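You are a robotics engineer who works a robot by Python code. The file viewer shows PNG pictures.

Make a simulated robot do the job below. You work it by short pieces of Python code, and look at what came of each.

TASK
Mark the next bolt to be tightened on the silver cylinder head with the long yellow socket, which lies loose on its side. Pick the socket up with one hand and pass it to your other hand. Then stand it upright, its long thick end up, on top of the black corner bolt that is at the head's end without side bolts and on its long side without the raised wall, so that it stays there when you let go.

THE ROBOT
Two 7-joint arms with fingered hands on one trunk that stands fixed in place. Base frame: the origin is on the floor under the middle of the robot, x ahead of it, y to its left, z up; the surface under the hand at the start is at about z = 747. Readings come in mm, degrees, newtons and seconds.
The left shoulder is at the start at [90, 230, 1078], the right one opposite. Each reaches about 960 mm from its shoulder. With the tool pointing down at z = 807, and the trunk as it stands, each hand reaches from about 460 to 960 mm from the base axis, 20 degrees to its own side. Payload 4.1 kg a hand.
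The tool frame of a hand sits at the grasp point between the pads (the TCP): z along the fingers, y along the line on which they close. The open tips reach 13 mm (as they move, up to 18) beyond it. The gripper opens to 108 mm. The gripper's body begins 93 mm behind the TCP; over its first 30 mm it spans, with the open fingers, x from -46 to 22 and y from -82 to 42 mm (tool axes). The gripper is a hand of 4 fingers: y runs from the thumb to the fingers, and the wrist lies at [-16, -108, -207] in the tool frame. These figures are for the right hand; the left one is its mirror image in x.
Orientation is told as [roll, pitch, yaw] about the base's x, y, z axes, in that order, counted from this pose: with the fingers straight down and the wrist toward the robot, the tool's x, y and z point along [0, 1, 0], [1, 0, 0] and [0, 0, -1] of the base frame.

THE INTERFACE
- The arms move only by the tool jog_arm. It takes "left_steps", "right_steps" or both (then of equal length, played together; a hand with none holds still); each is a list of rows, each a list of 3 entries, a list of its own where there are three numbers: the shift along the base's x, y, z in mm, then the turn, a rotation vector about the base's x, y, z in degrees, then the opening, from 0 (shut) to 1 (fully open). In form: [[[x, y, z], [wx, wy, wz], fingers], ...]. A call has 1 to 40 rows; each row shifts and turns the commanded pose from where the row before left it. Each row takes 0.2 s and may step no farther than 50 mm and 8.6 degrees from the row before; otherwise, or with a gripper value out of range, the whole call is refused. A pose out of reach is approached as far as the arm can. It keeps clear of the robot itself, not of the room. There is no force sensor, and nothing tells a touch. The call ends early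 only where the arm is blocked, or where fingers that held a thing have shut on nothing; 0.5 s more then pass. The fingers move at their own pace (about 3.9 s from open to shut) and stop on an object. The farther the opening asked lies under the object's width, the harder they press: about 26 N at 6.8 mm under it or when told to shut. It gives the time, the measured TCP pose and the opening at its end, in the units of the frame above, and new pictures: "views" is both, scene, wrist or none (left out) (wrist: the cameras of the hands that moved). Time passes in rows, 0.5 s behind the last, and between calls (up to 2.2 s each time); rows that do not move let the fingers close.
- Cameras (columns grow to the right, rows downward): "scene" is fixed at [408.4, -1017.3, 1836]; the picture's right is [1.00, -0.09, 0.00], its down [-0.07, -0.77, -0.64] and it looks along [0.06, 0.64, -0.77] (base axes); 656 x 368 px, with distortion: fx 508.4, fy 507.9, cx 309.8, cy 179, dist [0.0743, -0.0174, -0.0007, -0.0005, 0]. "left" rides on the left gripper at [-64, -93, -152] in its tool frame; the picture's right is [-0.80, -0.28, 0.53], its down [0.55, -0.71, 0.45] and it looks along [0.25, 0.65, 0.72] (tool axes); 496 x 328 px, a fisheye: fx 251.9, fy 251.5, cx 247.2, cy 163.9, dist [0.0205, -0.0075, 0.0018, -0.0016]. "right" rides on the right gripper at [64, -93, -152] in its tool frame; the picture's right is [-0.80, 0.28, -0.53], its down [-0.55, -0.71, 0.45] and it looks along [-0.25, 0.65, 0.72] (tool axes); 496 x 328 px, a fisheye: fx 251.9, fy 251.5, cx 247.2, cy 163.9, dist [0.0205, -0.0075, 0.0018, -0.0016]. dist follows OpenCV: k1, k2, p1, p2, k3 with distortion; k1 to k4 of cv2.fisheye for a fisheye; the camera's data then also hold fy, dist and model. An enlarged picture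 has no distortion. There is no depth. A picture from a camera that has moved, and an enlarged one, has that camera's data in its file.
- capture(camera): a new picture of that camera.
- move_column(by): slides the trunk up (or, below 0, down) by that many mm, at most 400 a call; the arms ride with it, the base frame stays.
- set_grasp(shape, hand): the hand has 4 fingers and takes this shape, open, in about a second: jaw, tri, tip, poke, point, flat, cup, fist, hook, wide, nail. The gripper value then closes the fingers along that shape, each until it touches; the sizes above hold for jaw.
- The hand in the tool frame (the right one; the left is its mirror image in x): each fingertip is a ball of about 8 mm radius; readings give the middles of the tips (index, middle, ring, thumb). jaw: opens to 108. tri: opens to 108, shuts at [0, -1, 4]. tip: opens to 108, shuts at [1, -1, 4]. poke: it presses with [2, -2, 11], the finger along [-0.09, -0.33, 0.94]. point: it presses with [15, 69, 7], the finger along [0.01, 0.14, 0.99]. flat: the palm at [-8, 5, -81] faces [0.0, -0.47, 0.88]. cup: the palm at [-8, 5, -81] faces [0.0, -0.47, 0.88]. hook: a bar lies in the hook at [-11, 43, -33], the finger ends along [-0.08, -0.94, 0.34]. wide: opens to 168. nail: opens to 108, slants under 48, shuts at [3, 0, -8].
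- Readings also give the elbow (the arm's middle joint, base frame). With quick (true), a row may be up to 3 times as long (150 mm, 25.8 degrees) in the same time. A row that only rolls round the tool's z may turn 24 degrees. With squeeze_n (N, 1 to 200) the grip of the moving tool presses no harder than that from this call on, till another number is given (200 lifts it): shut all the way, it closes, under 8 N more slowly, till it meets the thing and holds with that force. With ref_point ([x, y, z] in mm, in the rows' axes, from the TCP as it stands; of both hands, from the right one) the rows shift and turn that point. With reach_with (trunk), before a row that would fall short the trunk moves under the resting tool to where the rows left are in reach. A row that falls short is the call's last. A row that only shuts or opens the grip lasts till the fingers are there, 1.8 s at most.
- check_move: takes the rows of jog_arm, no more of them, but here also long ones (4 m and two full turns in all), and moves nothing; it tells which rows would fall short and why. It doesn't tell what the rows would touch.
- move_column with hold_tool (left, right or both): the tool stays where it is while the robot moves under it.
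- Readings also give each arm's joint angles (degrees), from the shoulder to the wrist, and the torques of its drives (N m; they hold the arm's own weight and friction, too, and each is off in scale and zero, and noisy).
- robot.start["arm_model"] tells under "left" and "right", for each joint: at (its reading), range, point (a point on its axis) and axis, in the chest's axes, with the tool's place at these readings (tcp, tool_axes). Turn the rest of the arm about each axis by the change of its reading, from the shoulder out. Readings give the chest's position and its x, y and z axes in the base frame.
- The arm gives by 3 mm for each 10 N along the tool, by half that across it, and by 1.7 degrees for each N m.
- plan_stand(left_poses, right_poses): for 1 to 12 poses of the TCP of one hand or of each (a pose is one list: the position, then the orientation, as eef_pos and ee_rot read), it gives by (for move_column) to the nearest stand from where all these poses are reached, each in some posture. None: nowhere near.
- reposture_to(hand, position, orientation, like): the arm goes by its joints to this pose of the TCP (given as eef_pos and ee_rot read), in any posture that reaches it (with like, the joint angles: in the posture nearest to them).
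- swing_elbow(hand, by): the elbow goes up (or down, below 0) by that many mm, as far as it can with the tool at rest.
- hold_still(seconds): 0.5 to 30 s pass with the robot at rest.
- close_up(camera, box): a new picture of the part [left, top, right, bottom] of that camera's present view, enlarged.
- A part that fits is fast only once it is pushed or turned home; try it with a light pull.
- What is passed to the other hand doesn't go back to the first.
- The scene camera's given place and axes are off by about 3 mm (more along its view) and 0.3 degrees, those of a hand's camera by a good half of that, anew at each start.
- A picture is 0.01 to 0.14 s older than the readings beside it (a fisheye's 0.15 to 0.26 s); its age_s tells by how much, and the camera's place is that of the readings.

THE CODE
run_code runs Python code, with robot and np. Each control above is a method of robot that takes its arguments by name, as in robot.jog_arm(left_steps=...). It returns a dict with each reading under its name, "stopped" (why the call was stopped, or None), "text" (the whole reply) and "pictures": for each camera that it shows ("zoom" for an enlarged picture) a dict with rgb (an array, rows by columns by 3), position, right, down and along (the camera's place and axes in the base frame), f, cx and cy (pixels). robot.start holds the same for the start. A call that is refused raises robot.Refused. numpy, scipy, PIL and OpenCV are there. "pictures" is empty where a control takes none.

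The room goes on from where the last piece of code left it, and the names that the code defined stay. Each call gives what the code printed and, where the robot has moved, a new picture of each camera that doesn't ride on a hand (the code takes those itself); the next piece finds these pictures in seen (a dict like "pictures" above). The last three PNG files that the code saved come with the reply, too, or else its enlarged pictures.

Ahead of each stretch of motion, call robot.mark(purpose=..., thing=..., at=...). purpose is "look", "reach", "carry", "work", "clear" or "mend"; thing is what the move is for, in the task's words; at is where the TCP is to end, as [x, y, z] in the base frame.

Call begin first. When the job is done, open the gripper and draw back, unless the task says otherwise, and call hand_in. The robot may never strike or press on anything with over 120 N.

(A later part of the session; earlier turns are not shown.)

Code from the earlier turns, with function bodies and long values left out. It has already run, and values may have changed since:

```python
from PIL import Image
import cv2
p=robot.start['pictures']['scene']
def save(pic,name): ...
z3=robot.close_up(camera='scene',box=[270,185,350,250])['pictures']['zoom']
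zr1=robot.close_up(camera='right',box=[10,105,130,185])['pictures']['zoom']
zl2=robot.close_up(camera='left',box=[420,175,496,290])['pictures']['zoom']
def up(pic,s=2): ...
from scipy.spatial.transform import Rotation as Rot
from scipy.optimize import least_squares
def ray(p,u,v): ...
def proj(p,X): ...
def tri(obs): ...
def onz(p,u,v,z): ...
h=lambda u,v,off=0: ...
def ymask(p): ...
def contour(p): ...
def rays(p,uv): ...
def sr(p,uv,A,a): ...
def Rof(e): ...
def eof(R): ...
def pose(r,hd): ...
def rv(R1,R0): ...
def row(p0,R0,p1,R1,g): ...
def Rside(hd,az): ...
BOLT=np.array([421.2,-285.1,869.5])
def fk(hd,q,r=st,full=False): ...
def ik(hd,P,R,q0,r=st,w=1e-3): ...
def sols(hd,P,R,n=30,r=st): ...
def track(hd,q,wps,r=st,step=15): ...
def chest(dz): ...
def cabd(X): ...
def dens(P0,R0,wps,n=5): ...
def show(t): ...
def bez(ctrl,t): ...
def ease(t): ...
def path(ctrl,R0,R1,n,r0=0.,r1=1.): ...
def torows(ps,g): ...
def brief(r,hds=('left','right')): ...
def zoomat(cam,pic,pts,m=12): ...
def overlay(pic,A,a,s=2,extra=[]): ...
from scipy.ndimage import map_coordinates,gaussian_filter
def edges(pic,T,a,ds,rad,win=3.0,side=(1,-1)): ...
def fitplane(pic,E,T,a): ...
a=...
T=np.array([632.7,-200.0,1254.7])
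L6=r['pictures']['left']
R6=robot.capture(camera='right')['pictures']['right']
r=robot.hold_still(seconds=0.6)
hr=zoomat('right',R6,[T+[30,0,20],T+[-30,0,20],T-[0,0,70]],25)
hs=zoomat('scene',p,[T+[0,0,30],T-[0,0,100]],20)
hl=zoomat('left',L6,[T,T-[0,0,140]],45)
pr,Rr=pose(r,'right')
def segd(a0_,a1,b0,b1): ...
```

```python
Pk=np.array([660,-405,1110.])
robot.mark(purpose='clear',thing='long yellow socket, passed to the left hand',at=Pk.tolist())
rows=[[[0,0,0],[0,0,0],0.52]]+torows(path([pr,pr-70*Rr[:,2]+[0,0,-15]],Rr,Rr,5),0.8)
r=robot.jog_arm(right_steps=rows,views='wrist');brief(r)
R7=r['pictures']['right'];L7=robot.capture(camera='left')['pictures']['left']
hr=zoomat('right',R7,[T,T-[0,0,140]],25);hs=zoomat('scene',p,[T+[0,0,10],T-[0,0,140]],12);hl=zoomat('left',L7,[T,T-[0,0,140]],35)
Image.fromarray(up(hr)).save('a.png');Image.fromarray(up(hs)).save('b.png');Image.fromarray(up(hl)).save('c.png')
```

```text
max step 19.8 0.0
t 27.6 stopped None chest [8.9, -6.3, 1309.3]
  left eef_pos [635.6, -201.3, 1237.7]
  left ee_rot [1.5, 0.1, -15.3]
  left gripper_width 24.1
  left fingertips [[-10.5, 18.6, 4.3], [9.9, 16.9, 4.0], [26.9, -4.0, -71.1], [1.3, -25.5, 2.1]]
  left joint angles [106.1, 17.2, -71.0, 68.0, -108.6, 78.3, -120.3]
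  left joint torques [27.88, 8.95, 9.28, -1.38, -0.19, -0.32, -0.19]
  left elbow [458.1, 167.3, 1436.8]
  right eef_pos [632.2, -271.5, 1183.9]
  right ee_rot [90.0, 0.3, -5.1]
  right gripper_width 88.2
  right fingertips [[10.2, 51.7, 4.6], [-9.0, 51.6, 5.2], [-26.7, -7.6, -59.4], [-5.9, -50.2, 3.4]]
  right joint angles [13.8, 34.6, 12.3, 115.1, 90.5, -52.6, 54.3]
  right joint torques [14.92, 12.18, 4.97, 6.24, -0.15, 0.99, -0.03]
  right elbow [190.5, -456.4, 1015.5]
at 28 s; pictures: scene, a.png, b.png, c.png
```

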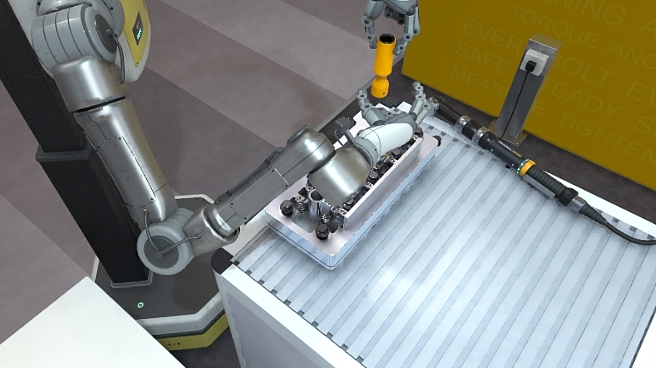

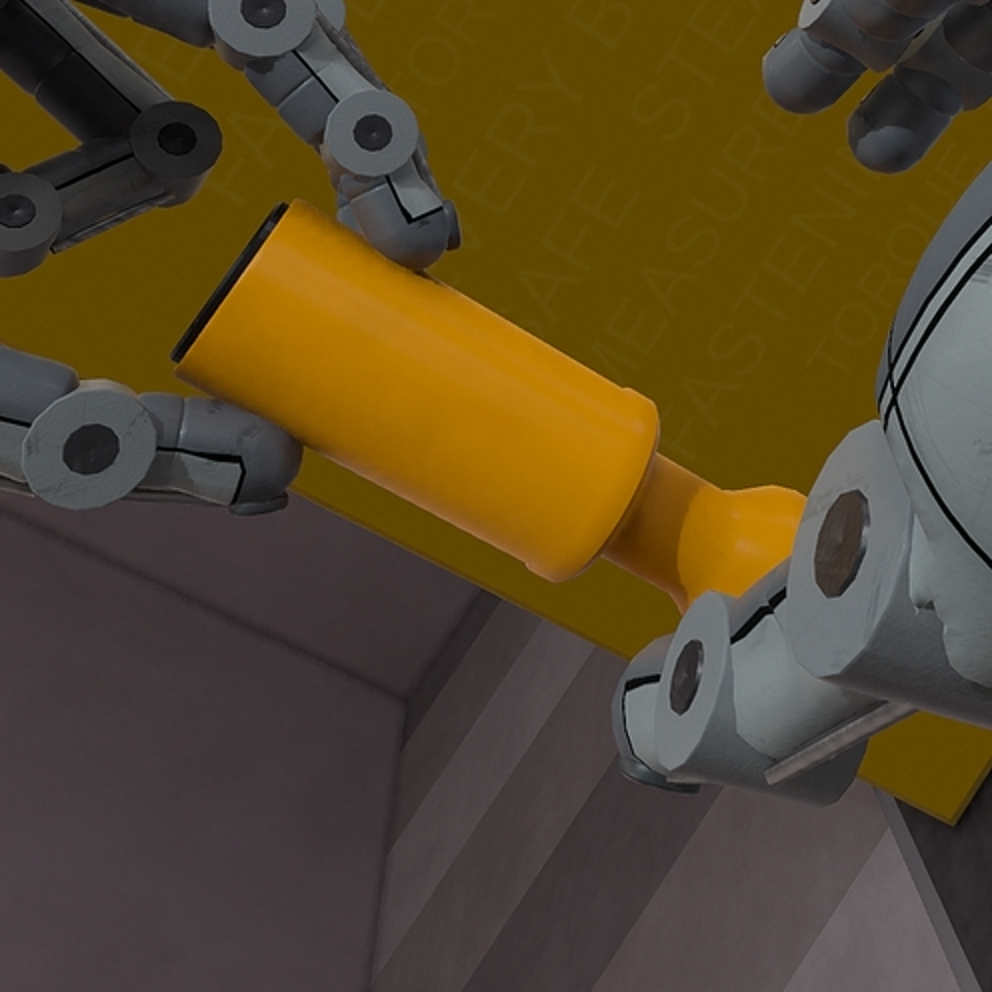

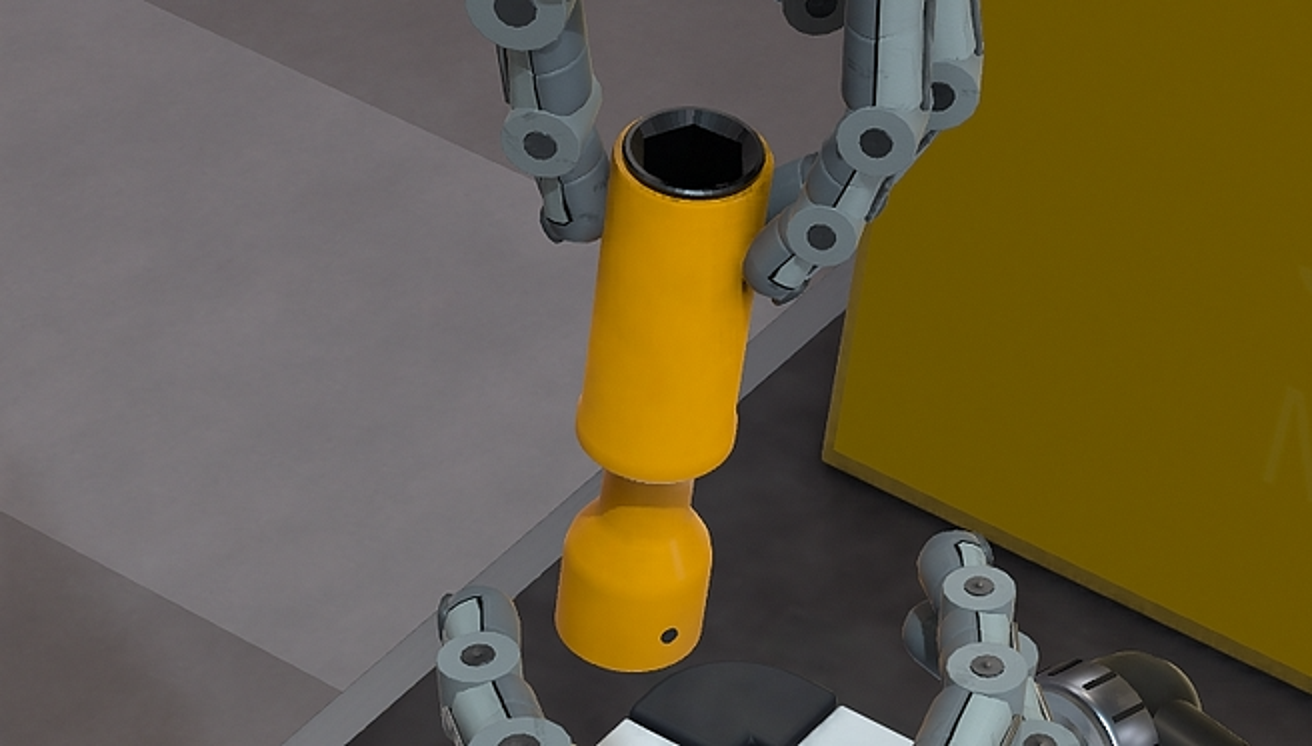

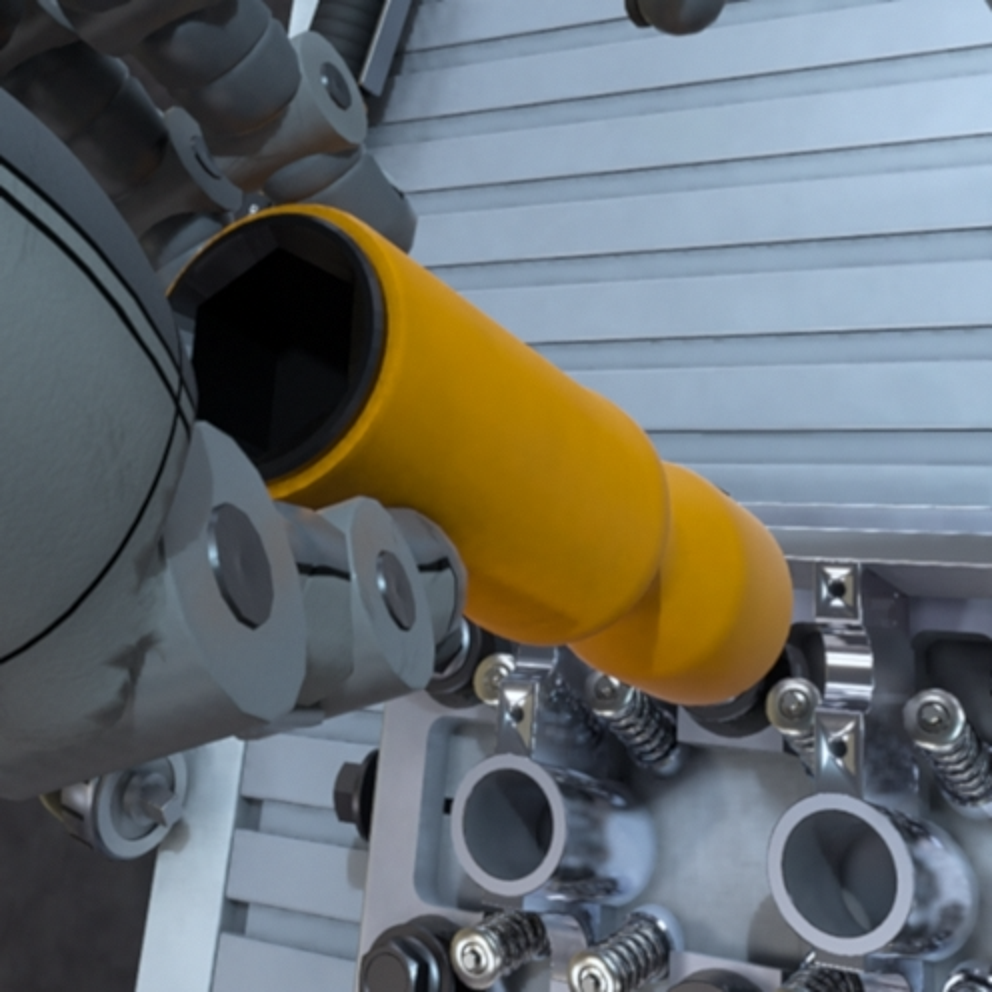

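```python
pl,Rl=pose(r,'left')
T,e=tri([(hl,*h(272,350)),(hr,*h(228,282)),(hs,*h(694,151))]);print(T,e)
T,e=tri([(hl,*h(272,350)),(hr,*h(228,282))]);print(T,e)
for it in range(2):
    Es=[np.vstack([edges(hl,T,a,np.arange(45,66,1.),17.2,3),edges(hl,T,a,np.arange(8,45,1.5),17.2,2)]),edges(hr,T,a,np.arange(6,66,1.5),17.2,4),np.vstack([edges(hs,T,a,np.arange(6,66,1.5),17.2,4),edges(hs,T,a,np.arange(116,134,1.),17.2,4)])]
    N=np.array([fitplane(pic,E,T,a) for pic,E in zip((hl,hr,hs),Es)])
    a=np.linalg.svd(N)[2][-1];a*=np.sign(a[2]);print(np.degrees(a[:2]),np.degrees(N@a))
def circ(C,a,rad,th):
    u=np.cross([0,1,0],a);u/=np.linalg.norm(u);v=np.cross(a,u)
    return C+rad*(np.outer(np.cos(th),u)+np.outer(np.sin(th),v))
def bottom(pic,B,a,rad=17.2,win=5,span=85):
    im=pic['rgb'].astype(float);Y=gaussian_filter(im[...,0]-im[...,2],0.7)
    w=pic['position']-B;t0=np.arctan2(w[1],w[0]);P=[]
    for th in t0+np.radians(np.arange(-span,span+1,3)):
        rr=np.linspace(rad-win,rad+win,101);X=np.array([circ(B,a,x,np.array([th]))[0] for x in rr]);uv=proj(pic,X)
        v=map_coordinates(Y,[uv[:,1],uv[:,0]],order=3);k=np.argmin(np.gradient(v))
        if v[:k+1].max()-v[k:].min()>50 and 3<k<97:P.append([rr[k]*np.cos(th),rr[k]*np.sin(th)])
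    P=np.array(P)
    s=least_squares(lambda x:np.linalg.norm(P-x[:2],axis=1)-x[2],[0,0,rad],loss='cauchy',f_scale=.2)
    s2=least_squares(lambda x:np.linalg.norm(P-x[:2],axis=1)-rad,[0,0],loss='cauchy',f_scale=.3)
    print('  bottom fit',s.x,s2.x,len(P))
    return B+[s.x[0],s.x[1],0]
B=T-138*a
Bl=bottom(hl,B,a);Bs=bottom(hs,B,a)
print('top on z',onz(hl,*h(272,350),T[2])-T,onz(hs,*h(694,151),T[2])-T)
print('in left tool: top',Rl.T@(T-pl),'axis',np.degrees(Rl.T@a))
hl7,hs7,r7=hl,hs,r
print(proj(L7,BOLT))
bl7=zoomat('left',L7,[BOLT],14);bs7=zoomat('scene',p,[BOLT],25)
Image.fromarray(up(bl7)).save('a.png');Image.fromarray(up(bs7)).save('b.png')
```

```text
[ 631.82 -201.58 1254.02] [1.11 0.53 1.34]
[ 630.75 -202.04 1254.11] [0.33 0.33]
  n0 [ 0.34 -0.94 -0.02] shift -0.44 tilt 0.57 scale 0.989 inl 49/50
  n0 [ 0.9  -0.44 -0.  ] shift 0.79 tilt -0.44 scale 0.993 inl 47/80
  n0 [ 0.96 -0.26 -0.  ] shift 2.05 tilt 0.11 scale 1.015 inl 104/116
[-0.65 -1.79] [-0.09  0.38 -0.32]
  n0 [ 0.33 -0.94 -0.03] shift 0.97 tilt 0.01 scale 0.909 inl 47/49
  n0 [ 0.9  -0.44 -0.  ] shift 0.81 tilt -0.38 scale 0.995 inl 49/80
  n0 [ 0.97 -0.26  0.  ] shift 2.05 tilt 0.33 scale 1.016 inl 104/116
[-0.61 -1.7 ] [-0.09  0.37 -0.32]
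  bottom fit [ 1.98  1.43 17.42] [1.73 1.32] 57
  bottom fit [ 2.15  2.82 17.63] [1.98 2.32] 57
top on z [-0.38  0.09  0.  ] [2.47 0.88 0.  ]
in left tool: top [ -1.57  -4.51 -16.45] axis [ -0.3   -0.24 -57.29]
[[456.32 304.97]]
at 28 s; pictures: a.png, b.png
```

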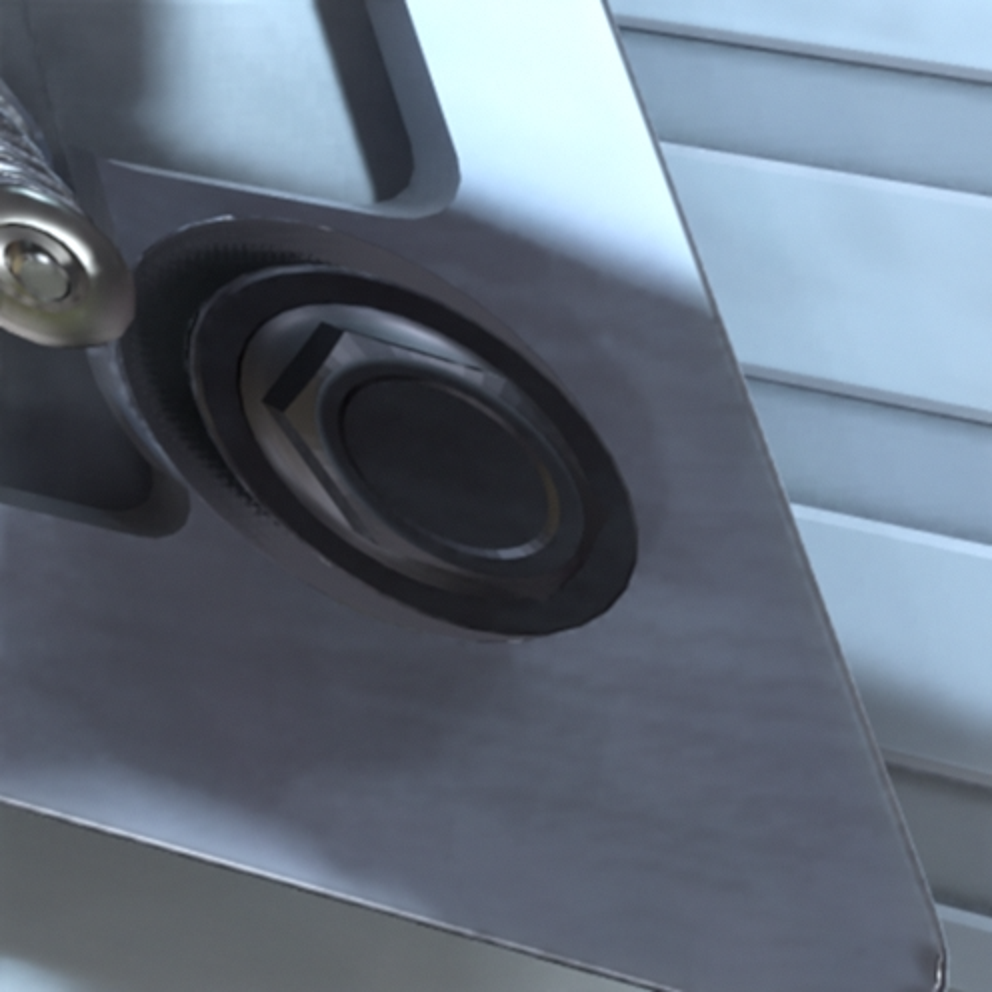

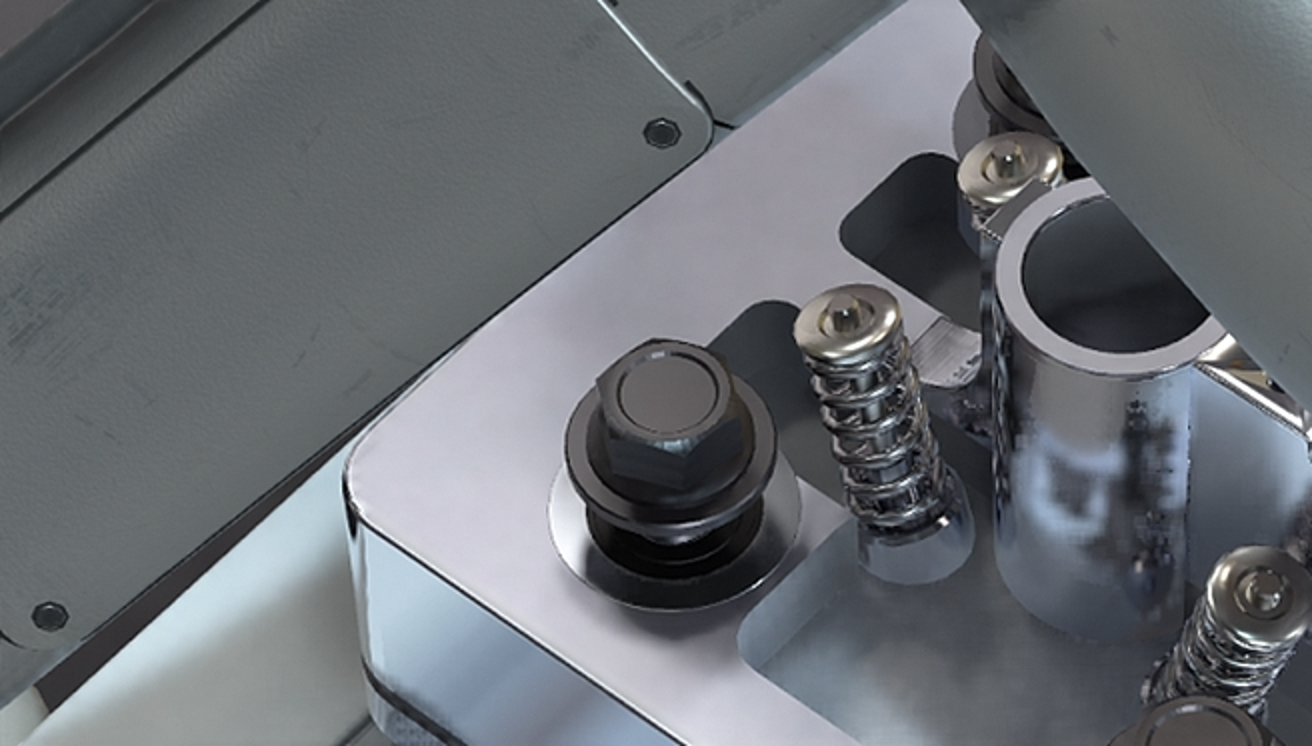

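```python
ob=[(bs7,*h(668,390)),(zr1,*h(350,453)),(zl2,*h(676,1634,992)),(bl7,*h(450,467))]
print(tri(ob));print(tri(ob[1:]))
for o_ in ob: print(onz(*o_,869),onz(*o_,866))
print('bolt top dia',np.linalg.norm(onz(bs7,*h(615,392),868)-onz(bs7,*h(720,388),868)),np.linalg.norm(onz(bs7,*h(604,392),868)-onz(bs7,*h(731,388),868)))
Tt=Rl.T@(T-pl);at=Rl.T@a;LEN=137.
Bt=Tt-LEN*at+[0.5,0.7,0];print(Bt)
RLp=Rot.from_rotvec(np.cross(a,[0,0,1])).as_matrix()@Rl
BOLT=tri(ob)[0]
PLp=BOLT-RLp@Bt;print(PLp,eof(RLp))
pr,Rr=pose(r,'right')
psr=path([pr,Pk],Rr,Rr,7)
psl=path([pl,pl+[-90,0,-40],PLp+[15,25,130],PLp+[0,0,22]],Rl,RLp,16)
rowl=torows(psl,0.0);rowr=torows(psr,1.0)+[[[0,0,0],[0,0,0],1.0]]*9
print(robot.check_move(right_steps=rowr,left_steps=rowl)['text'])
tr=track('right',r['right_joint angles'],psr[1:]+[psr[-1]]*9,r);tl=track('left',r['left_joint angles'],psl[1:],r)
for x,y,(P,R) in zip(tr,tl,psl[1:]): print(P.round(0),y[:7].round(0),'cab',round(cabd(x[7:10])),'sock-forearm',round(segd(x[7:10],x[10:13],P,P+R@Bt)))
```

```text
(array([ 421.48, -285.13,  869.78]), array([2.1 , 3.14, 0.96, 0.38]))
(array([ 421.38, -284.55,  872.4 ]), array([2.11, 1.01, 1.11]))
[ 421.96 -287.11  869.  ] [ 422.   -284.85  866.  ]
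[ 420.92 -281.42  869.  ] [ 422.03 -279.73  866.  ]
[ 421.84 -286.27  869.  ] [ 421.54 -287.24  866.  ]
[ 421.63 -285.43  869.  ] [ 421.01 -285.69  866.  ]
bolt top dia 16.75595749415191 20.26427977954982
[ -0.34  -3.23 120.55]
[ 425.35 -285.18  990.31] [ -0.3    0.24 -15.31]
max step 30.0 0.2
max step 30.8 0.0
every row is in reach
left fingertips at the last pose, as now bent (base frame): [[440.0, -299.0, 1008.0], [444.0, -280.0, 1008.0], [429.0, -257.0, 1083.0], [402.0, -276.0, 1009.0]]
right fingertips at the last pose, as now bent (base frame): [[711.0, -405.0, 1121.0], [711.0, -404.0, 1102.0], [646.0, -463.0, 1084.0], [609.0, -397.0, 1105.0]]
[ 629. -201. 1235.] [ 106.   16.  -71.   68. -109.   78. -120.] cab 156 sock-forearm 303
[ 618. -202. 1230.] [ 106.   17.  -72.   70. -109.   78. -118.] cab 155 sock-forearm 315
[ 604. -204. 1222.] [ 106.   17.  -72.   73. -110.   79. -115.] cab 155 sock-forearm 331
[ 587. -206. 1213.] [ 105.   17.  -72.   76. -110.   80. -112.] cab 158 sock-forearm 349
[ 567. -211. 1201.] [ 105.   16.  -73.   79. -111.   80. -108.] cab 163 sock-forearm 358
[ 546. -217. 1186.] [ 105.   15.  -74.   82. -112.   81. -104.] cab 168 sock-forearm 357
[ 524. -225. 1169.] [ 105.   13.  -74.   85. -113.   82. -100.] cab 171 sock-forearm 347
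[ 502. -234. 1151.] [ 104.   11.  -75.   87. -115.   82.  -96.] cab 171 sock-forearm 330
[ 483. -243. 1130.] [ 104.    8.  -76.   88. -116.   83.  -92.] cab 171 sock-forearm 314
[ 466. -253. 1109.] [ 103.    6.  -78.   88. -118.   83.  -89.] cab 171 sock-forearm 298
[ 452. -262. 1087.] [ 102.    3.  -79.   88. -120.   83.  -86.] cab 171 sock-forearm 285
[ 441. -269. 1067.] [ 101.    1.  -80.   87. -121.   82.  -84.] cab 171 sock-forearm 274
[ 434. -275. 1048.] [ 100.   -1.  -81.   87. -123.   82.  -83.] cab 171 sock-forearm 266
[ 429. -280. 1033.] [  99.   -2.  -83.   86. -124.   81.  -82.] cab 171 sock-forearm 261
[ 427. -283. 1021.] [  98.   -4.  -83.   85. -125.   81.  -81.] cab 171 sock-forearm 259
[ 425. -285. 1012.] [  98.   -4.  -84.   84. -125.   81.  -81.] cab 171 sock-forearm 258
at 28 s; pictures: scene
```

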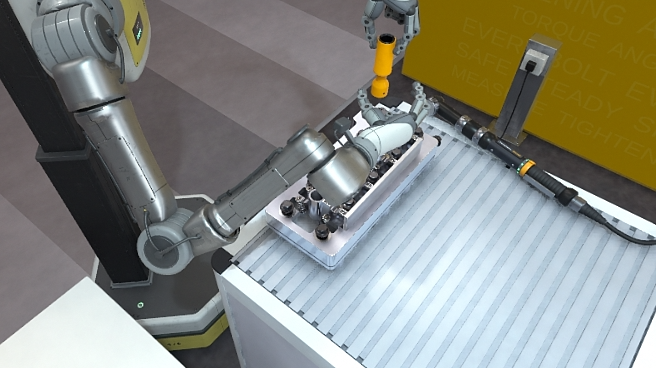

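```python
robot.mark(purpose='carry',thing='long yellow socket onto the black corner bolt',at=PLp.tolist())
r=robot.jog_arm(right_steps=rowr,left_steps=rowl,views='wrist');brief(r)
pl,Rl=pose(r,'left');L8=r['pictures']['left'];T=pl+Rl@Tt;a=Rl@at;B=pl+Rl@Bt
hl=zoomat('left',L8,[T,B],35);hs=zoomat('scene',p,[T,BOLT],12);bl=zoomat('left',L8,[B,BOLT],25)
Image.fromarray(up(hl)).save('a.png');Image.fromarray(up(hs)).save('b.png');Image.fromarray(up(bl)).save('c.png')
```

```text
t 32.1 stopped None chest [7.7, -6.8, 1308.5]
  left eef_pos [424.8, -284.7, 1012.2]
  left ee_rot [-0.3, 0.1, -14.9]
  left gripper_width 23.4
  left fingertips [[-10.5, 18.6, 4.3], [8.9, 17.5, 4.3], [26.9, -4.0, -71.1], [2.3, -26.3, 3.4]]
  left joint angles [98.0, -3.7, -83.7, 86.1, -125.8, 81.5, -79.6]
  left joint torques [21.31, 6.48, 9.37, 0.07, -0.46, 0.41, -0.09]
  left elbow [435.9, 59.0, 1331.9]
  right eef_pos [658.2, -405.2, 1109.9]
  right ee_rot [90.0, 0.3, -5.1]
  right gripper_width 105.6
  right fingertips [[9.9, 59.7, 3.3], [-8.6, 60.9, 5.1], [-26.7, -7.6, -59.4], [-6.2, -61.2, 0.9]]
  right joint angles [17.3, 37.3, 22.0, 86.8, 107.3, -67.0, 28.6]
  right joint torques [15.66, 15.9, 4.8, 7.08, 0.73, 0.61, -0.07]
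  right elbow [209.5, -473.1, 1034.2]
at 32 s; pictures: scene, a.png, b.png, c.png
```

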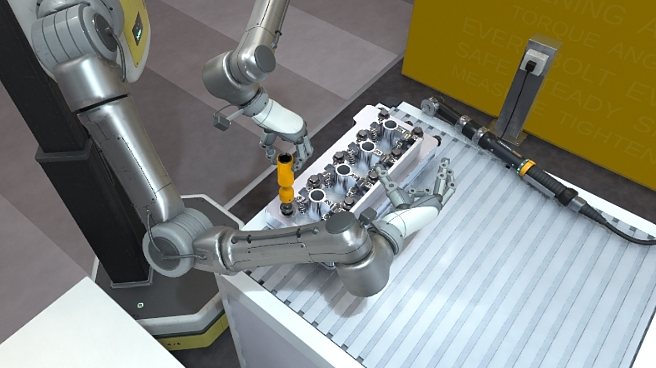

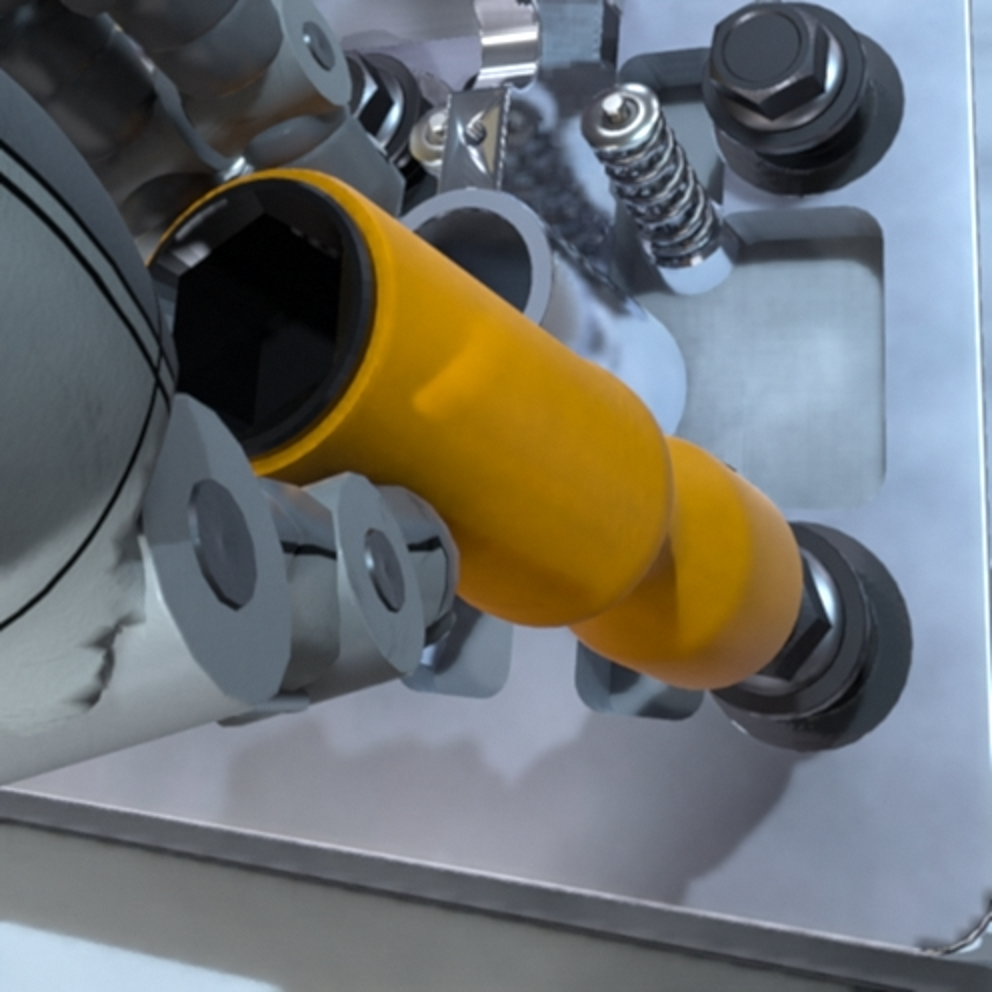

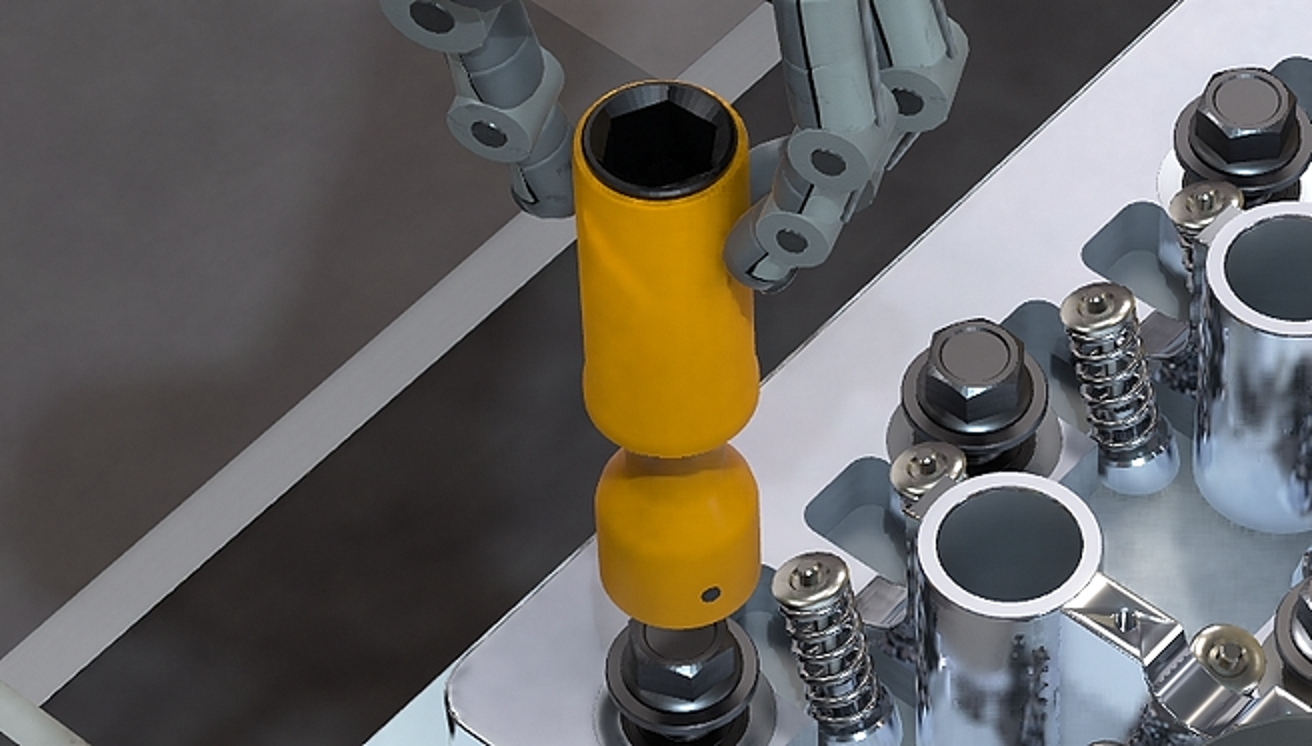

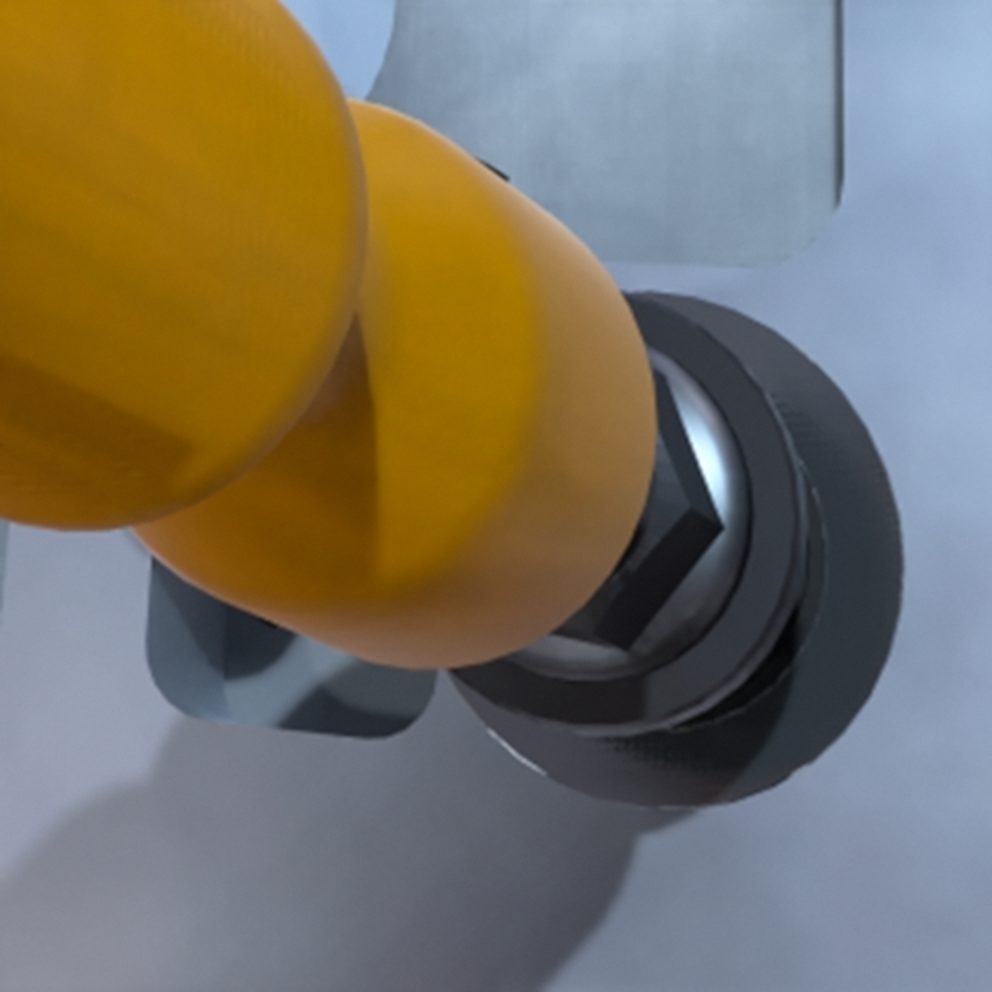

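```python
def cfit(pic,uvs,z):
    P=np.array([onz(pic,*h(*uv),z)[:2] for uv in uvs])
    s=least_squares(lambda x:np.linalg.norm(P-x[:2],axis=1)-x[2],[*BOLT[:2],15.]);print('  circle',s.x,np.abs(s.fun).max().round(2))
    return (pic,*proj(pic,np.r_[s.x[:2],z])[0])
print('other bolt',tri([(hl,*h(760,47)),(z3,398.5,243)]))
o1=cfit(bl,[(660,292),(790,340),(870,440),(903,560),(880,680),(800,765),(680,807),(540,771),(470,700)],845)
o2=cfit(bs7,[(548,510),(575,570),(620,600),(680,610),(750,588),(790,548),(802,500),(790,460),(558,470)],845)
print('base disk',tri([o1,o2]))
o1=cfit(bl,[(655,350),(715,405),(750,500),(735,580),(680,650),(590,680),(510,662)],860)
o2=cfit(bs7,[(586,440),(600,477),(630,500),(672,509),(715,497),(745,470),(755,435)],860)
print('flange',tri([o1,o2]))
print('bolt top by scene at z', [onz(bs7,*h(668,390),z) for z in (866,868,870)])
Bl=bottom(bl,B,a);Bs=bottom(hs,B,a)
print('pred B',B,'tri B',tri([(bl,*proj(bl,Bl)[0]),(hs,*proj(hs,Bs)[0])]))
o1=cfit(hl,[(150,262),(200,202),(280,177),(345,210),(377,290),(360,370),(310,430),(252,459)],T[2]-0.7)
o2=cfit(hs,[(581,140),(605,97),(660,81),(715,98),(738,140),(715,183),(660,200),(604,182)],T[2]-0.7)
print('pred T',T,'tri T',tri([o1,o2]))
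Es=[np.vstack([edges(hl,T,a,np.arange(52,66,1.),17.3,2),edges(hl,T,a,np.arange(8,50,1.5),17.3,2,side=(-1,)),edges(hl,T,a,np.arange(116,132,1.),17.4,2)]),np.vstack([edges(hs,T,a,np.arange(6,66,1.5),17.3,4),edges(hs,T,a,np.arange(116,132,1.),17.4,4)])]
N=np.array([fitplane(pic,E,T,a) for pic,E in zip((hl,hs),Es)]);a2=np.cross(*N);a2/=np.linalg.norm(a2)*np.sign(a2[2]);print(np.degrees(a[:2]),np.degrees(a2[:2]))
```

```text
other bolt (array([ 499.08, -362.95,  868.25]), array([0.68, 0.68]))
  circle [ 420.77 -287.48   19.98] 0.23
  circle [ 421.99 -292.39   20.48] 0.2
base disk (array([ 422.54, -286.94,  837.9 ]), array([0.47, 0.47]))
  circle [ 422.   -286.92   13.36] 0.15
  circle [ 421.9  -290.34   13.47] 0.19
flange (array([ 422.64, -286.81,  855.89]), array([0.76, 0.76]))
bolt top by scene at z [array([ 422.  , -284.85,  866.  ]), array([ 421.97, -286.36,  868.  ]), array([ 421.95, -287.87,  870.  ])]
  bottom fit [ 2.39 -1.   17.53] [ 2.   -1.12] 57
  bottom fit [ 1.44 -1.87 17.49] [ 1.44 -2.24] 57
pred B [ 421.22 -284.76  891.66] tri B (array([ 423.18, -286.02,  891.37]), array([0.57, 0.57]))
  circle [ 423.69 -285.26   15.55] 0.36
  circle [ 423.45 -285.9    15.72] 0.35
pred T [ 420.08 -284.98 1028.66] tri T (array([ 423.64, -285.39, 1027.68]), array([0.26, 0.26]))
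  n0 [ 0.35 -0.94  0.  ] shift 1.40 tilt -0.12 scale 0.982 inl 36/36
  n0 [ 1.   -0.01  0.  ] shift 3.26 tilt 0.44 scale 1.012 inl 95/112
[-0.14  0.03] [0.31 0.32]
at 32 s; pictures: none, as the robot has not moved
```

```python
r8=r;bl8=bl;hl8=hl
Bt=Rl.T@(np.array([423.2,-286.0,891.4])-pl);Tt=Rl.T@(np.array([423.6,-285.4,1027.7])-pl);at=(Tt-Bt)/np.linalg.norm(Tt-Bt)
rows=[[[-0.3,-0.4,-4],[0.1,-0.08,0],0.],[[-0.4,-0.5,-6],[0.1,-0.08,0],0.],[[-0.3,-0.4,-5],[0.08,-0.05,0],0.],[[0,0,-3.5],[0,0,0],0.],[[0,0,-2],[0,0,0],0.]]
r=robot.jog_arm(left_steps=rows,views='wrist');brief(r,['left'])
def meas(r,Lp):
    global pl,Rl,T,a,B,hl,hs,bl
    pl,Rl=pose(r,'left');T=pl+Rl@Tt;a=Rl@at;B=pl+Rl@Bt
    hl=zoomat('left',Lp,[T,B],35);hs=robot.close_up(camera='scene',box=[250,150,325,222])['pictures']['zoom'];bl=zoomat('left',Lp,[B,BOLT],28)
    Bl=bottom(bl,B,a);Bs=bottom(hs,B,a)
    print('pred B',B,'tri B',tri([(bl,*proj(bl,Bl)[0]),(hs,*proj(hs,Bs)[0])]))
    Es=[np.vstack([edges(hl,T,a,np.arange(52,66,1.),17.3,2),edges(hl,T,a,np.arange(8,50,1.5),17.3,2,side=(1,)),edges(hl,T,a,np.arange(116,132,1.),17.4,2)]),np.vstack([edges(hs,T,a,np.arange(6,66,1.5),17.3,4),edges(hs,T,a,np.arange(116,132,1.),17.4,4)])]
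    N=np.array([fitplane(pic,E,T,a) for pic,E in zip((hl,hs),Es)]);a2=np.cross(*N);a2/=np.linalg.norm(a2)*np.sign(a2[2]);print('lean pred',np.degrees(a[:2]),'meas',np.degrees(a2[:2]))
    im=up(bl).copy();zz=np.array([0,0,1.]);th=np.linspace(0,2*np.pi,60)
    for C,rad in (([422.5,-286.95,837.9],20.4),([423.2,-286.5,855.9],13.5)):
        for q in proj(bl,circ(np.array(C),zz,rad,th)): cv2.circle(im,tuple(np.round(q*2+.5).astype(int).tolist()),2,(255,0,0),-1)
    Image.fromarray(im).save('a.png');Image.fromarray(up(hs)).save('b.png')
meas(r,r['pictures']['left'])
```

```text
t 33.6 stopped None chest [7.7, -6.8, 1308.6]
  left eef_pos [423.3, -285.8, 990.4]
  left ee_rot [-0.3, 0.1, -14.9]
  left gripper_width 22.7
  left fingertips [[-9.5, 17.9, 5.6], [8.9, 17.5, 4.3], [26.9, -4.0, -71.1], [2.3, -26.3, 3.4]]
  left joint angles [96.6, -4.9, -85.6, 85.0, -127.3, 80.4, -78.7]
  left joint torques [21.76, 5.54, 9.78, 0.7, -0.51, 0.38, -0.19]
  left elbow [429.4, 53.2, 1320.7]
  bottom fit [-0.11  1.81 17.55] [-0.52  1.65] 57
  bottom fit [-1.22  0.62 17.41] [-1.23  0.36] 57
pred B [ 421.7 -287.1  869.6] tri B (array([ 421.1 , -285.59,  869.08]), array([0.71, 0.71]))
  n0 [ 0.33 -0.94  0.  ] shift -0.26 tilt 0.64 scale 0.999 inl 63/63
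  n0 [ 1.   -0.02 -0.  ] shift -0.65 tilt 0.26 scale 1.010 inl 95/99
lean pred [0.17 0.25] meas [ 0.42 -0.34]
at 34 s; pictures: scene, a.png, b.png
```

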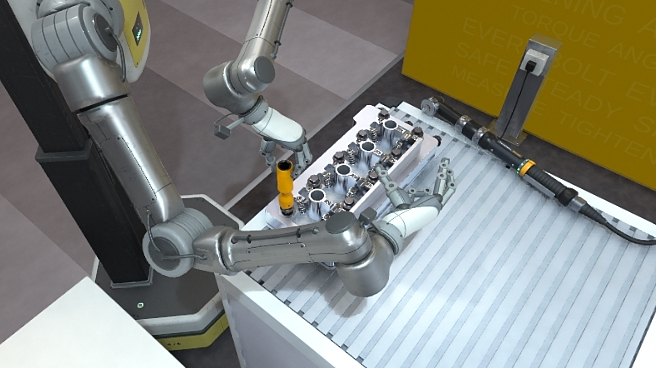

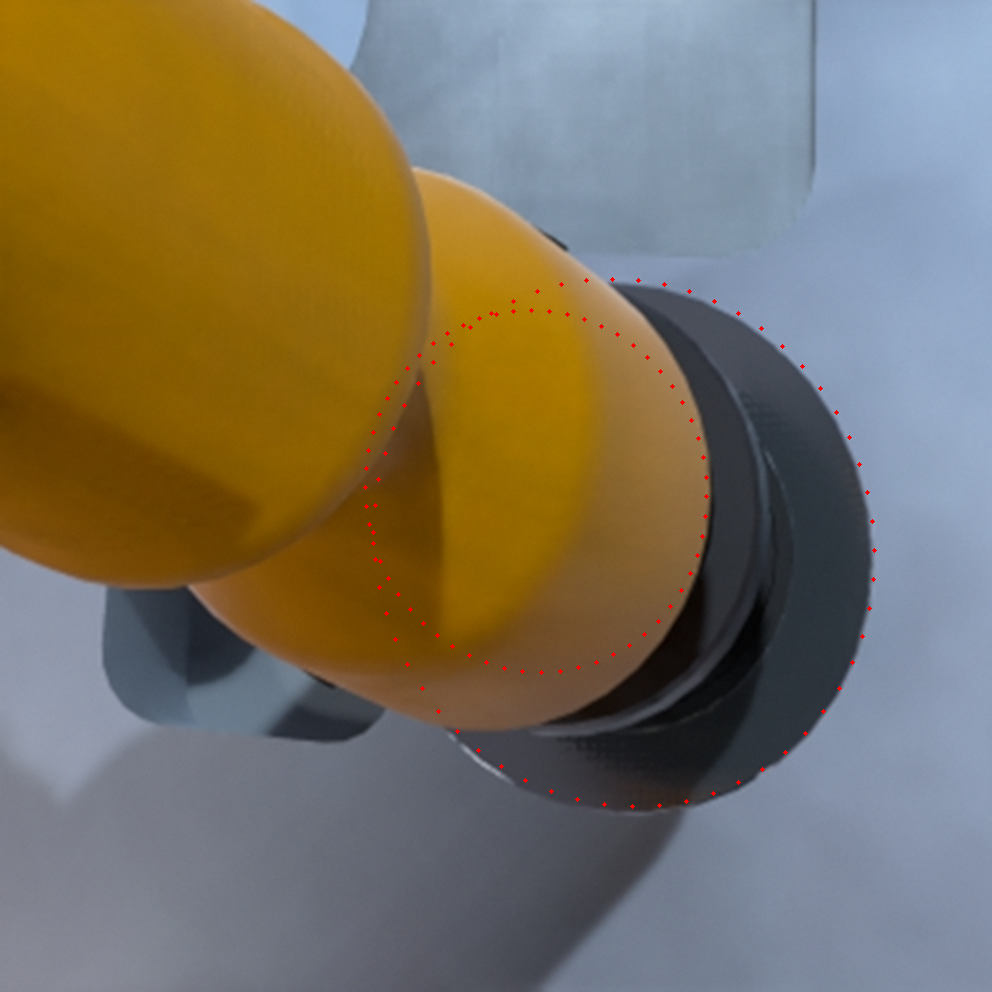

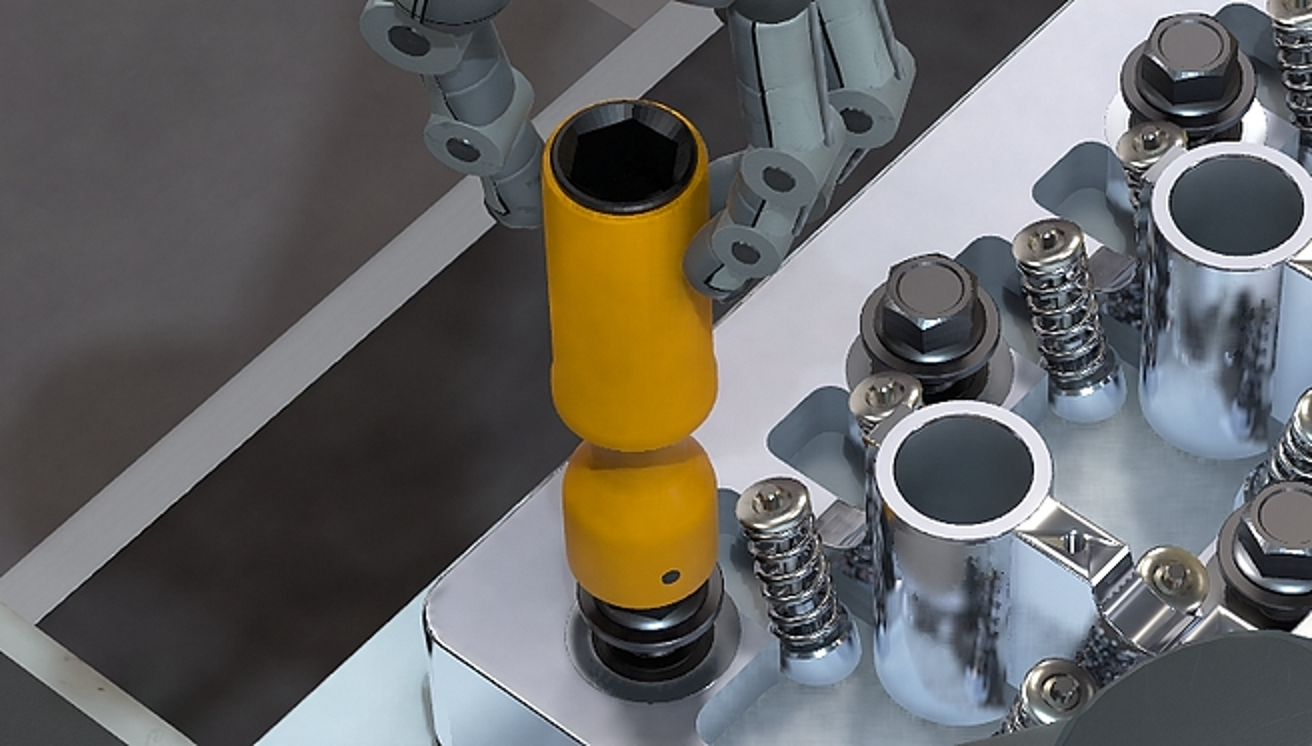

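```python
r9=r
r=robot.jog_arm(left_steps=[[[1.2,-0.7,-0.2],[0,0,0],0.],[[0,0,-0.7],[0,0,0],0.],[[0,0,-0.9],[0,0,0],0.]],views='wrist');brief(r,['left'])
meas(r,r['pictures']['left'])
```

```text
t 35.4 stopped None chest [8.1, -6.5, 1309.5]
  left eef_pos [425.3, -286.1, 991.2]
  left ee_rot [-0.4, 0.1, -14.9]
  left gripper_width 23.9
  left fingertips [[-10.3, 17.5, 4.4], [9.3, 15.9, 2.9], [26.9, -4.0, -71.1], [2.3, -26.3, 3.4]]
  left joint angles [96.5, -5.1, -85.7, 84.4, -127.3, 80.1, -79.0]
  left joint torques [18.76, 4.79, 7.54, 0.6, -0.11, 0.26, -0.24]
  left elbow [431.1, 52.9, 1316.2]
  bottom fit [-0.65  0.95 17.48] [-0.98  0.83] 57
  bottom fit [-1.55 -1.21 17.42] [-1.55 -1.49] 57
pred B [ 423.65 -287.6   870.4 ] tri B (array([ 422.86, -286.87,  868.63]), array([0.86, 0.86]))
  n0 [ 0.34 -0.94  0.  ] shift 0.18 tilt 0.57 scale 1.002 inl 74/74
  n0 [ 1.   -0.03 -0.  ] shift -1.94 tilt -0.17 scale 1.011 inl 96/98
lean pred [0.19 0.35] meas [ 0.01 -0.32]
at 35 s; pictures: scene, a.png, b.png
```

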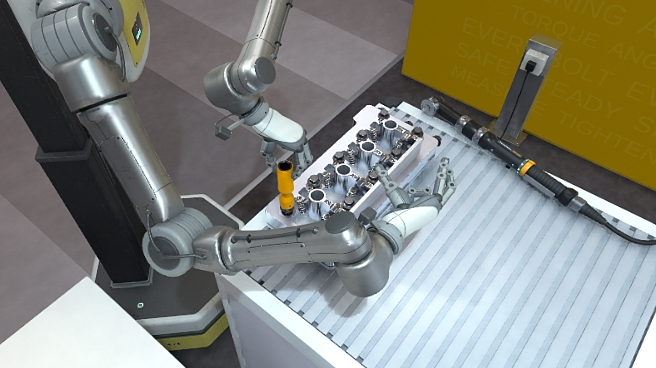

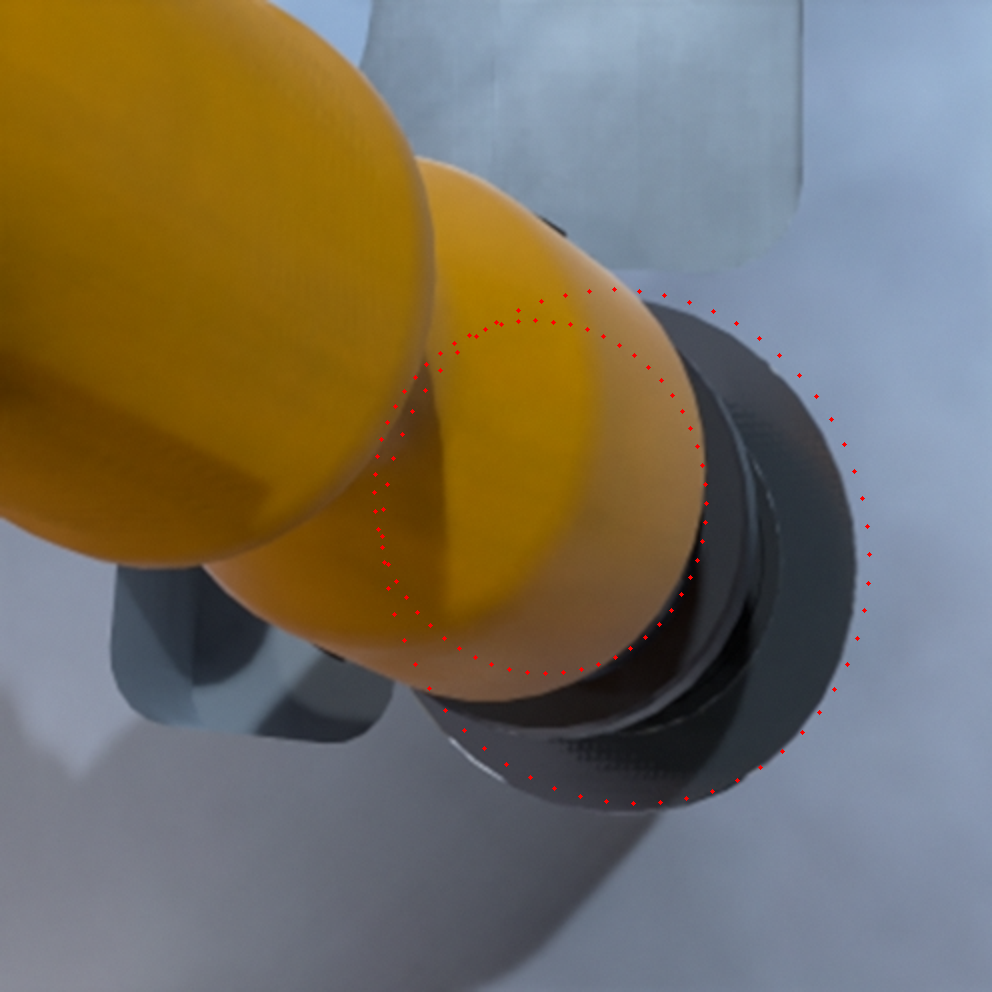

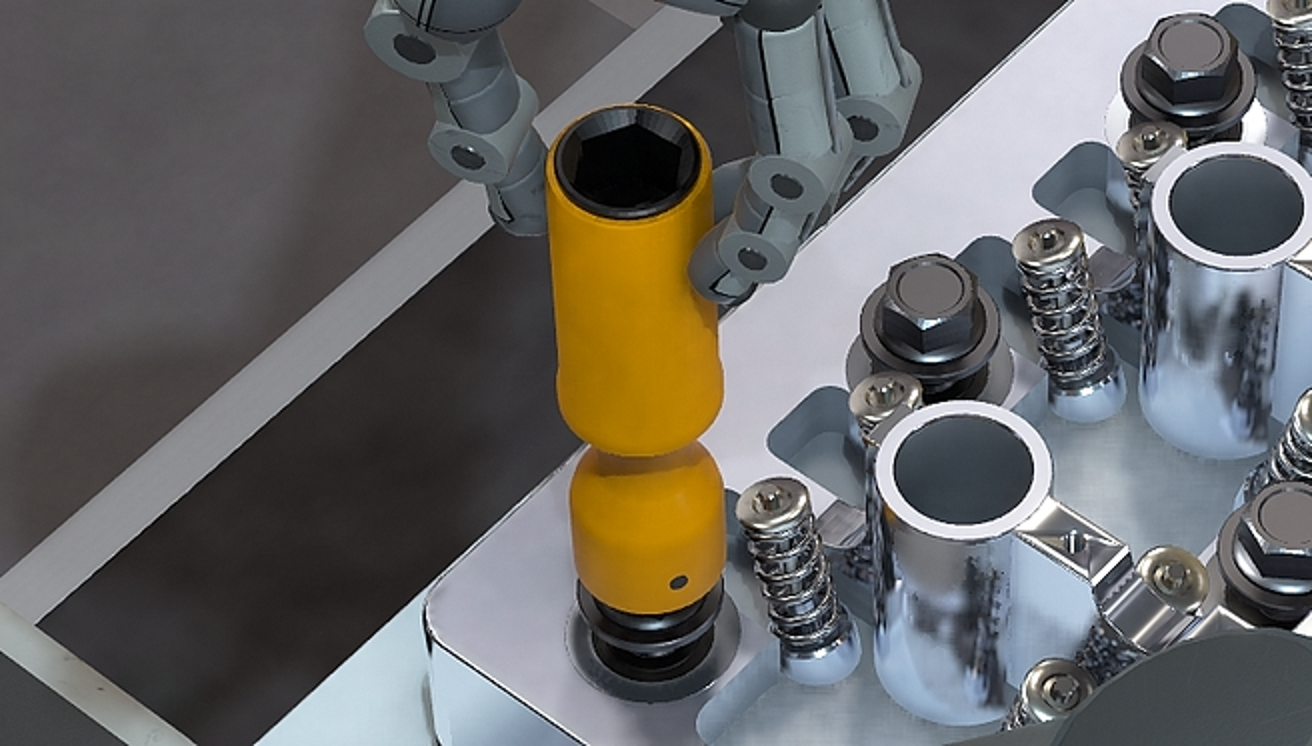

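```python
pl,Rl=pose(r,'left');Pend=pl+[20,90,160]
robot.mark(purpose='clear',thing='long yellow socket on the black corner bolt',at=Pend.tolist())
r=robot.jog_arm(left_steps=[[[0,0,0],[0,0,0],g] for g in (0.29,0.34,0.65)],views='wrist');brief(r,['left'])
meas(r,r['pictures']['left'])
```

```text
t 37.8 stopped None chest [8.5, -6.7, 1309.4]
  left eef_pos [425.4, -286.2, 990.2]
  left ee_rot [-0.3, 0.1, -14.8]
  left gripper_width 69.4
  left fingertips [[-10.3, 41.6, 4.8], [9.1, 41.8, 3.8], [26.6, -8.1, -59.8], [6.0, -42.9, 3.3]]
  left joint angles [96.4, -5.0, -85.8, 84.6, -127.3, 80.0, -78.9]
  left joint torques [20.27, 5.3, 9.02, 0.26, -0.27, 0.42, -0.2]
  left elbow [432.6, 53.1, 1317.8]
  bottom fit [-1.38 -0.11 17.55] [-1.78 -0.27] 57
  bottom fit [-1.68 -0.49 17.43] [-1.69 -0.78] 57
pred B [ 423.8 -287.5  869.4] tri B (array([ 422.34, -287.67,  869.13]), array([0.21, 0.21]))
  n0 [ 0.34 -0.94  0.  ] shift 0.39 tilt 0.40 scale 1.025 inl 71/88
  n0 [ 1.   -0.02 -0.  ] shift -2.18 tilt -0.22 scale 1.014 inl 112/112
lean pred [0.17 0.25] meas [-0.06 -0.25]
at 38 s; pictures: scene, a.png, b.png
```

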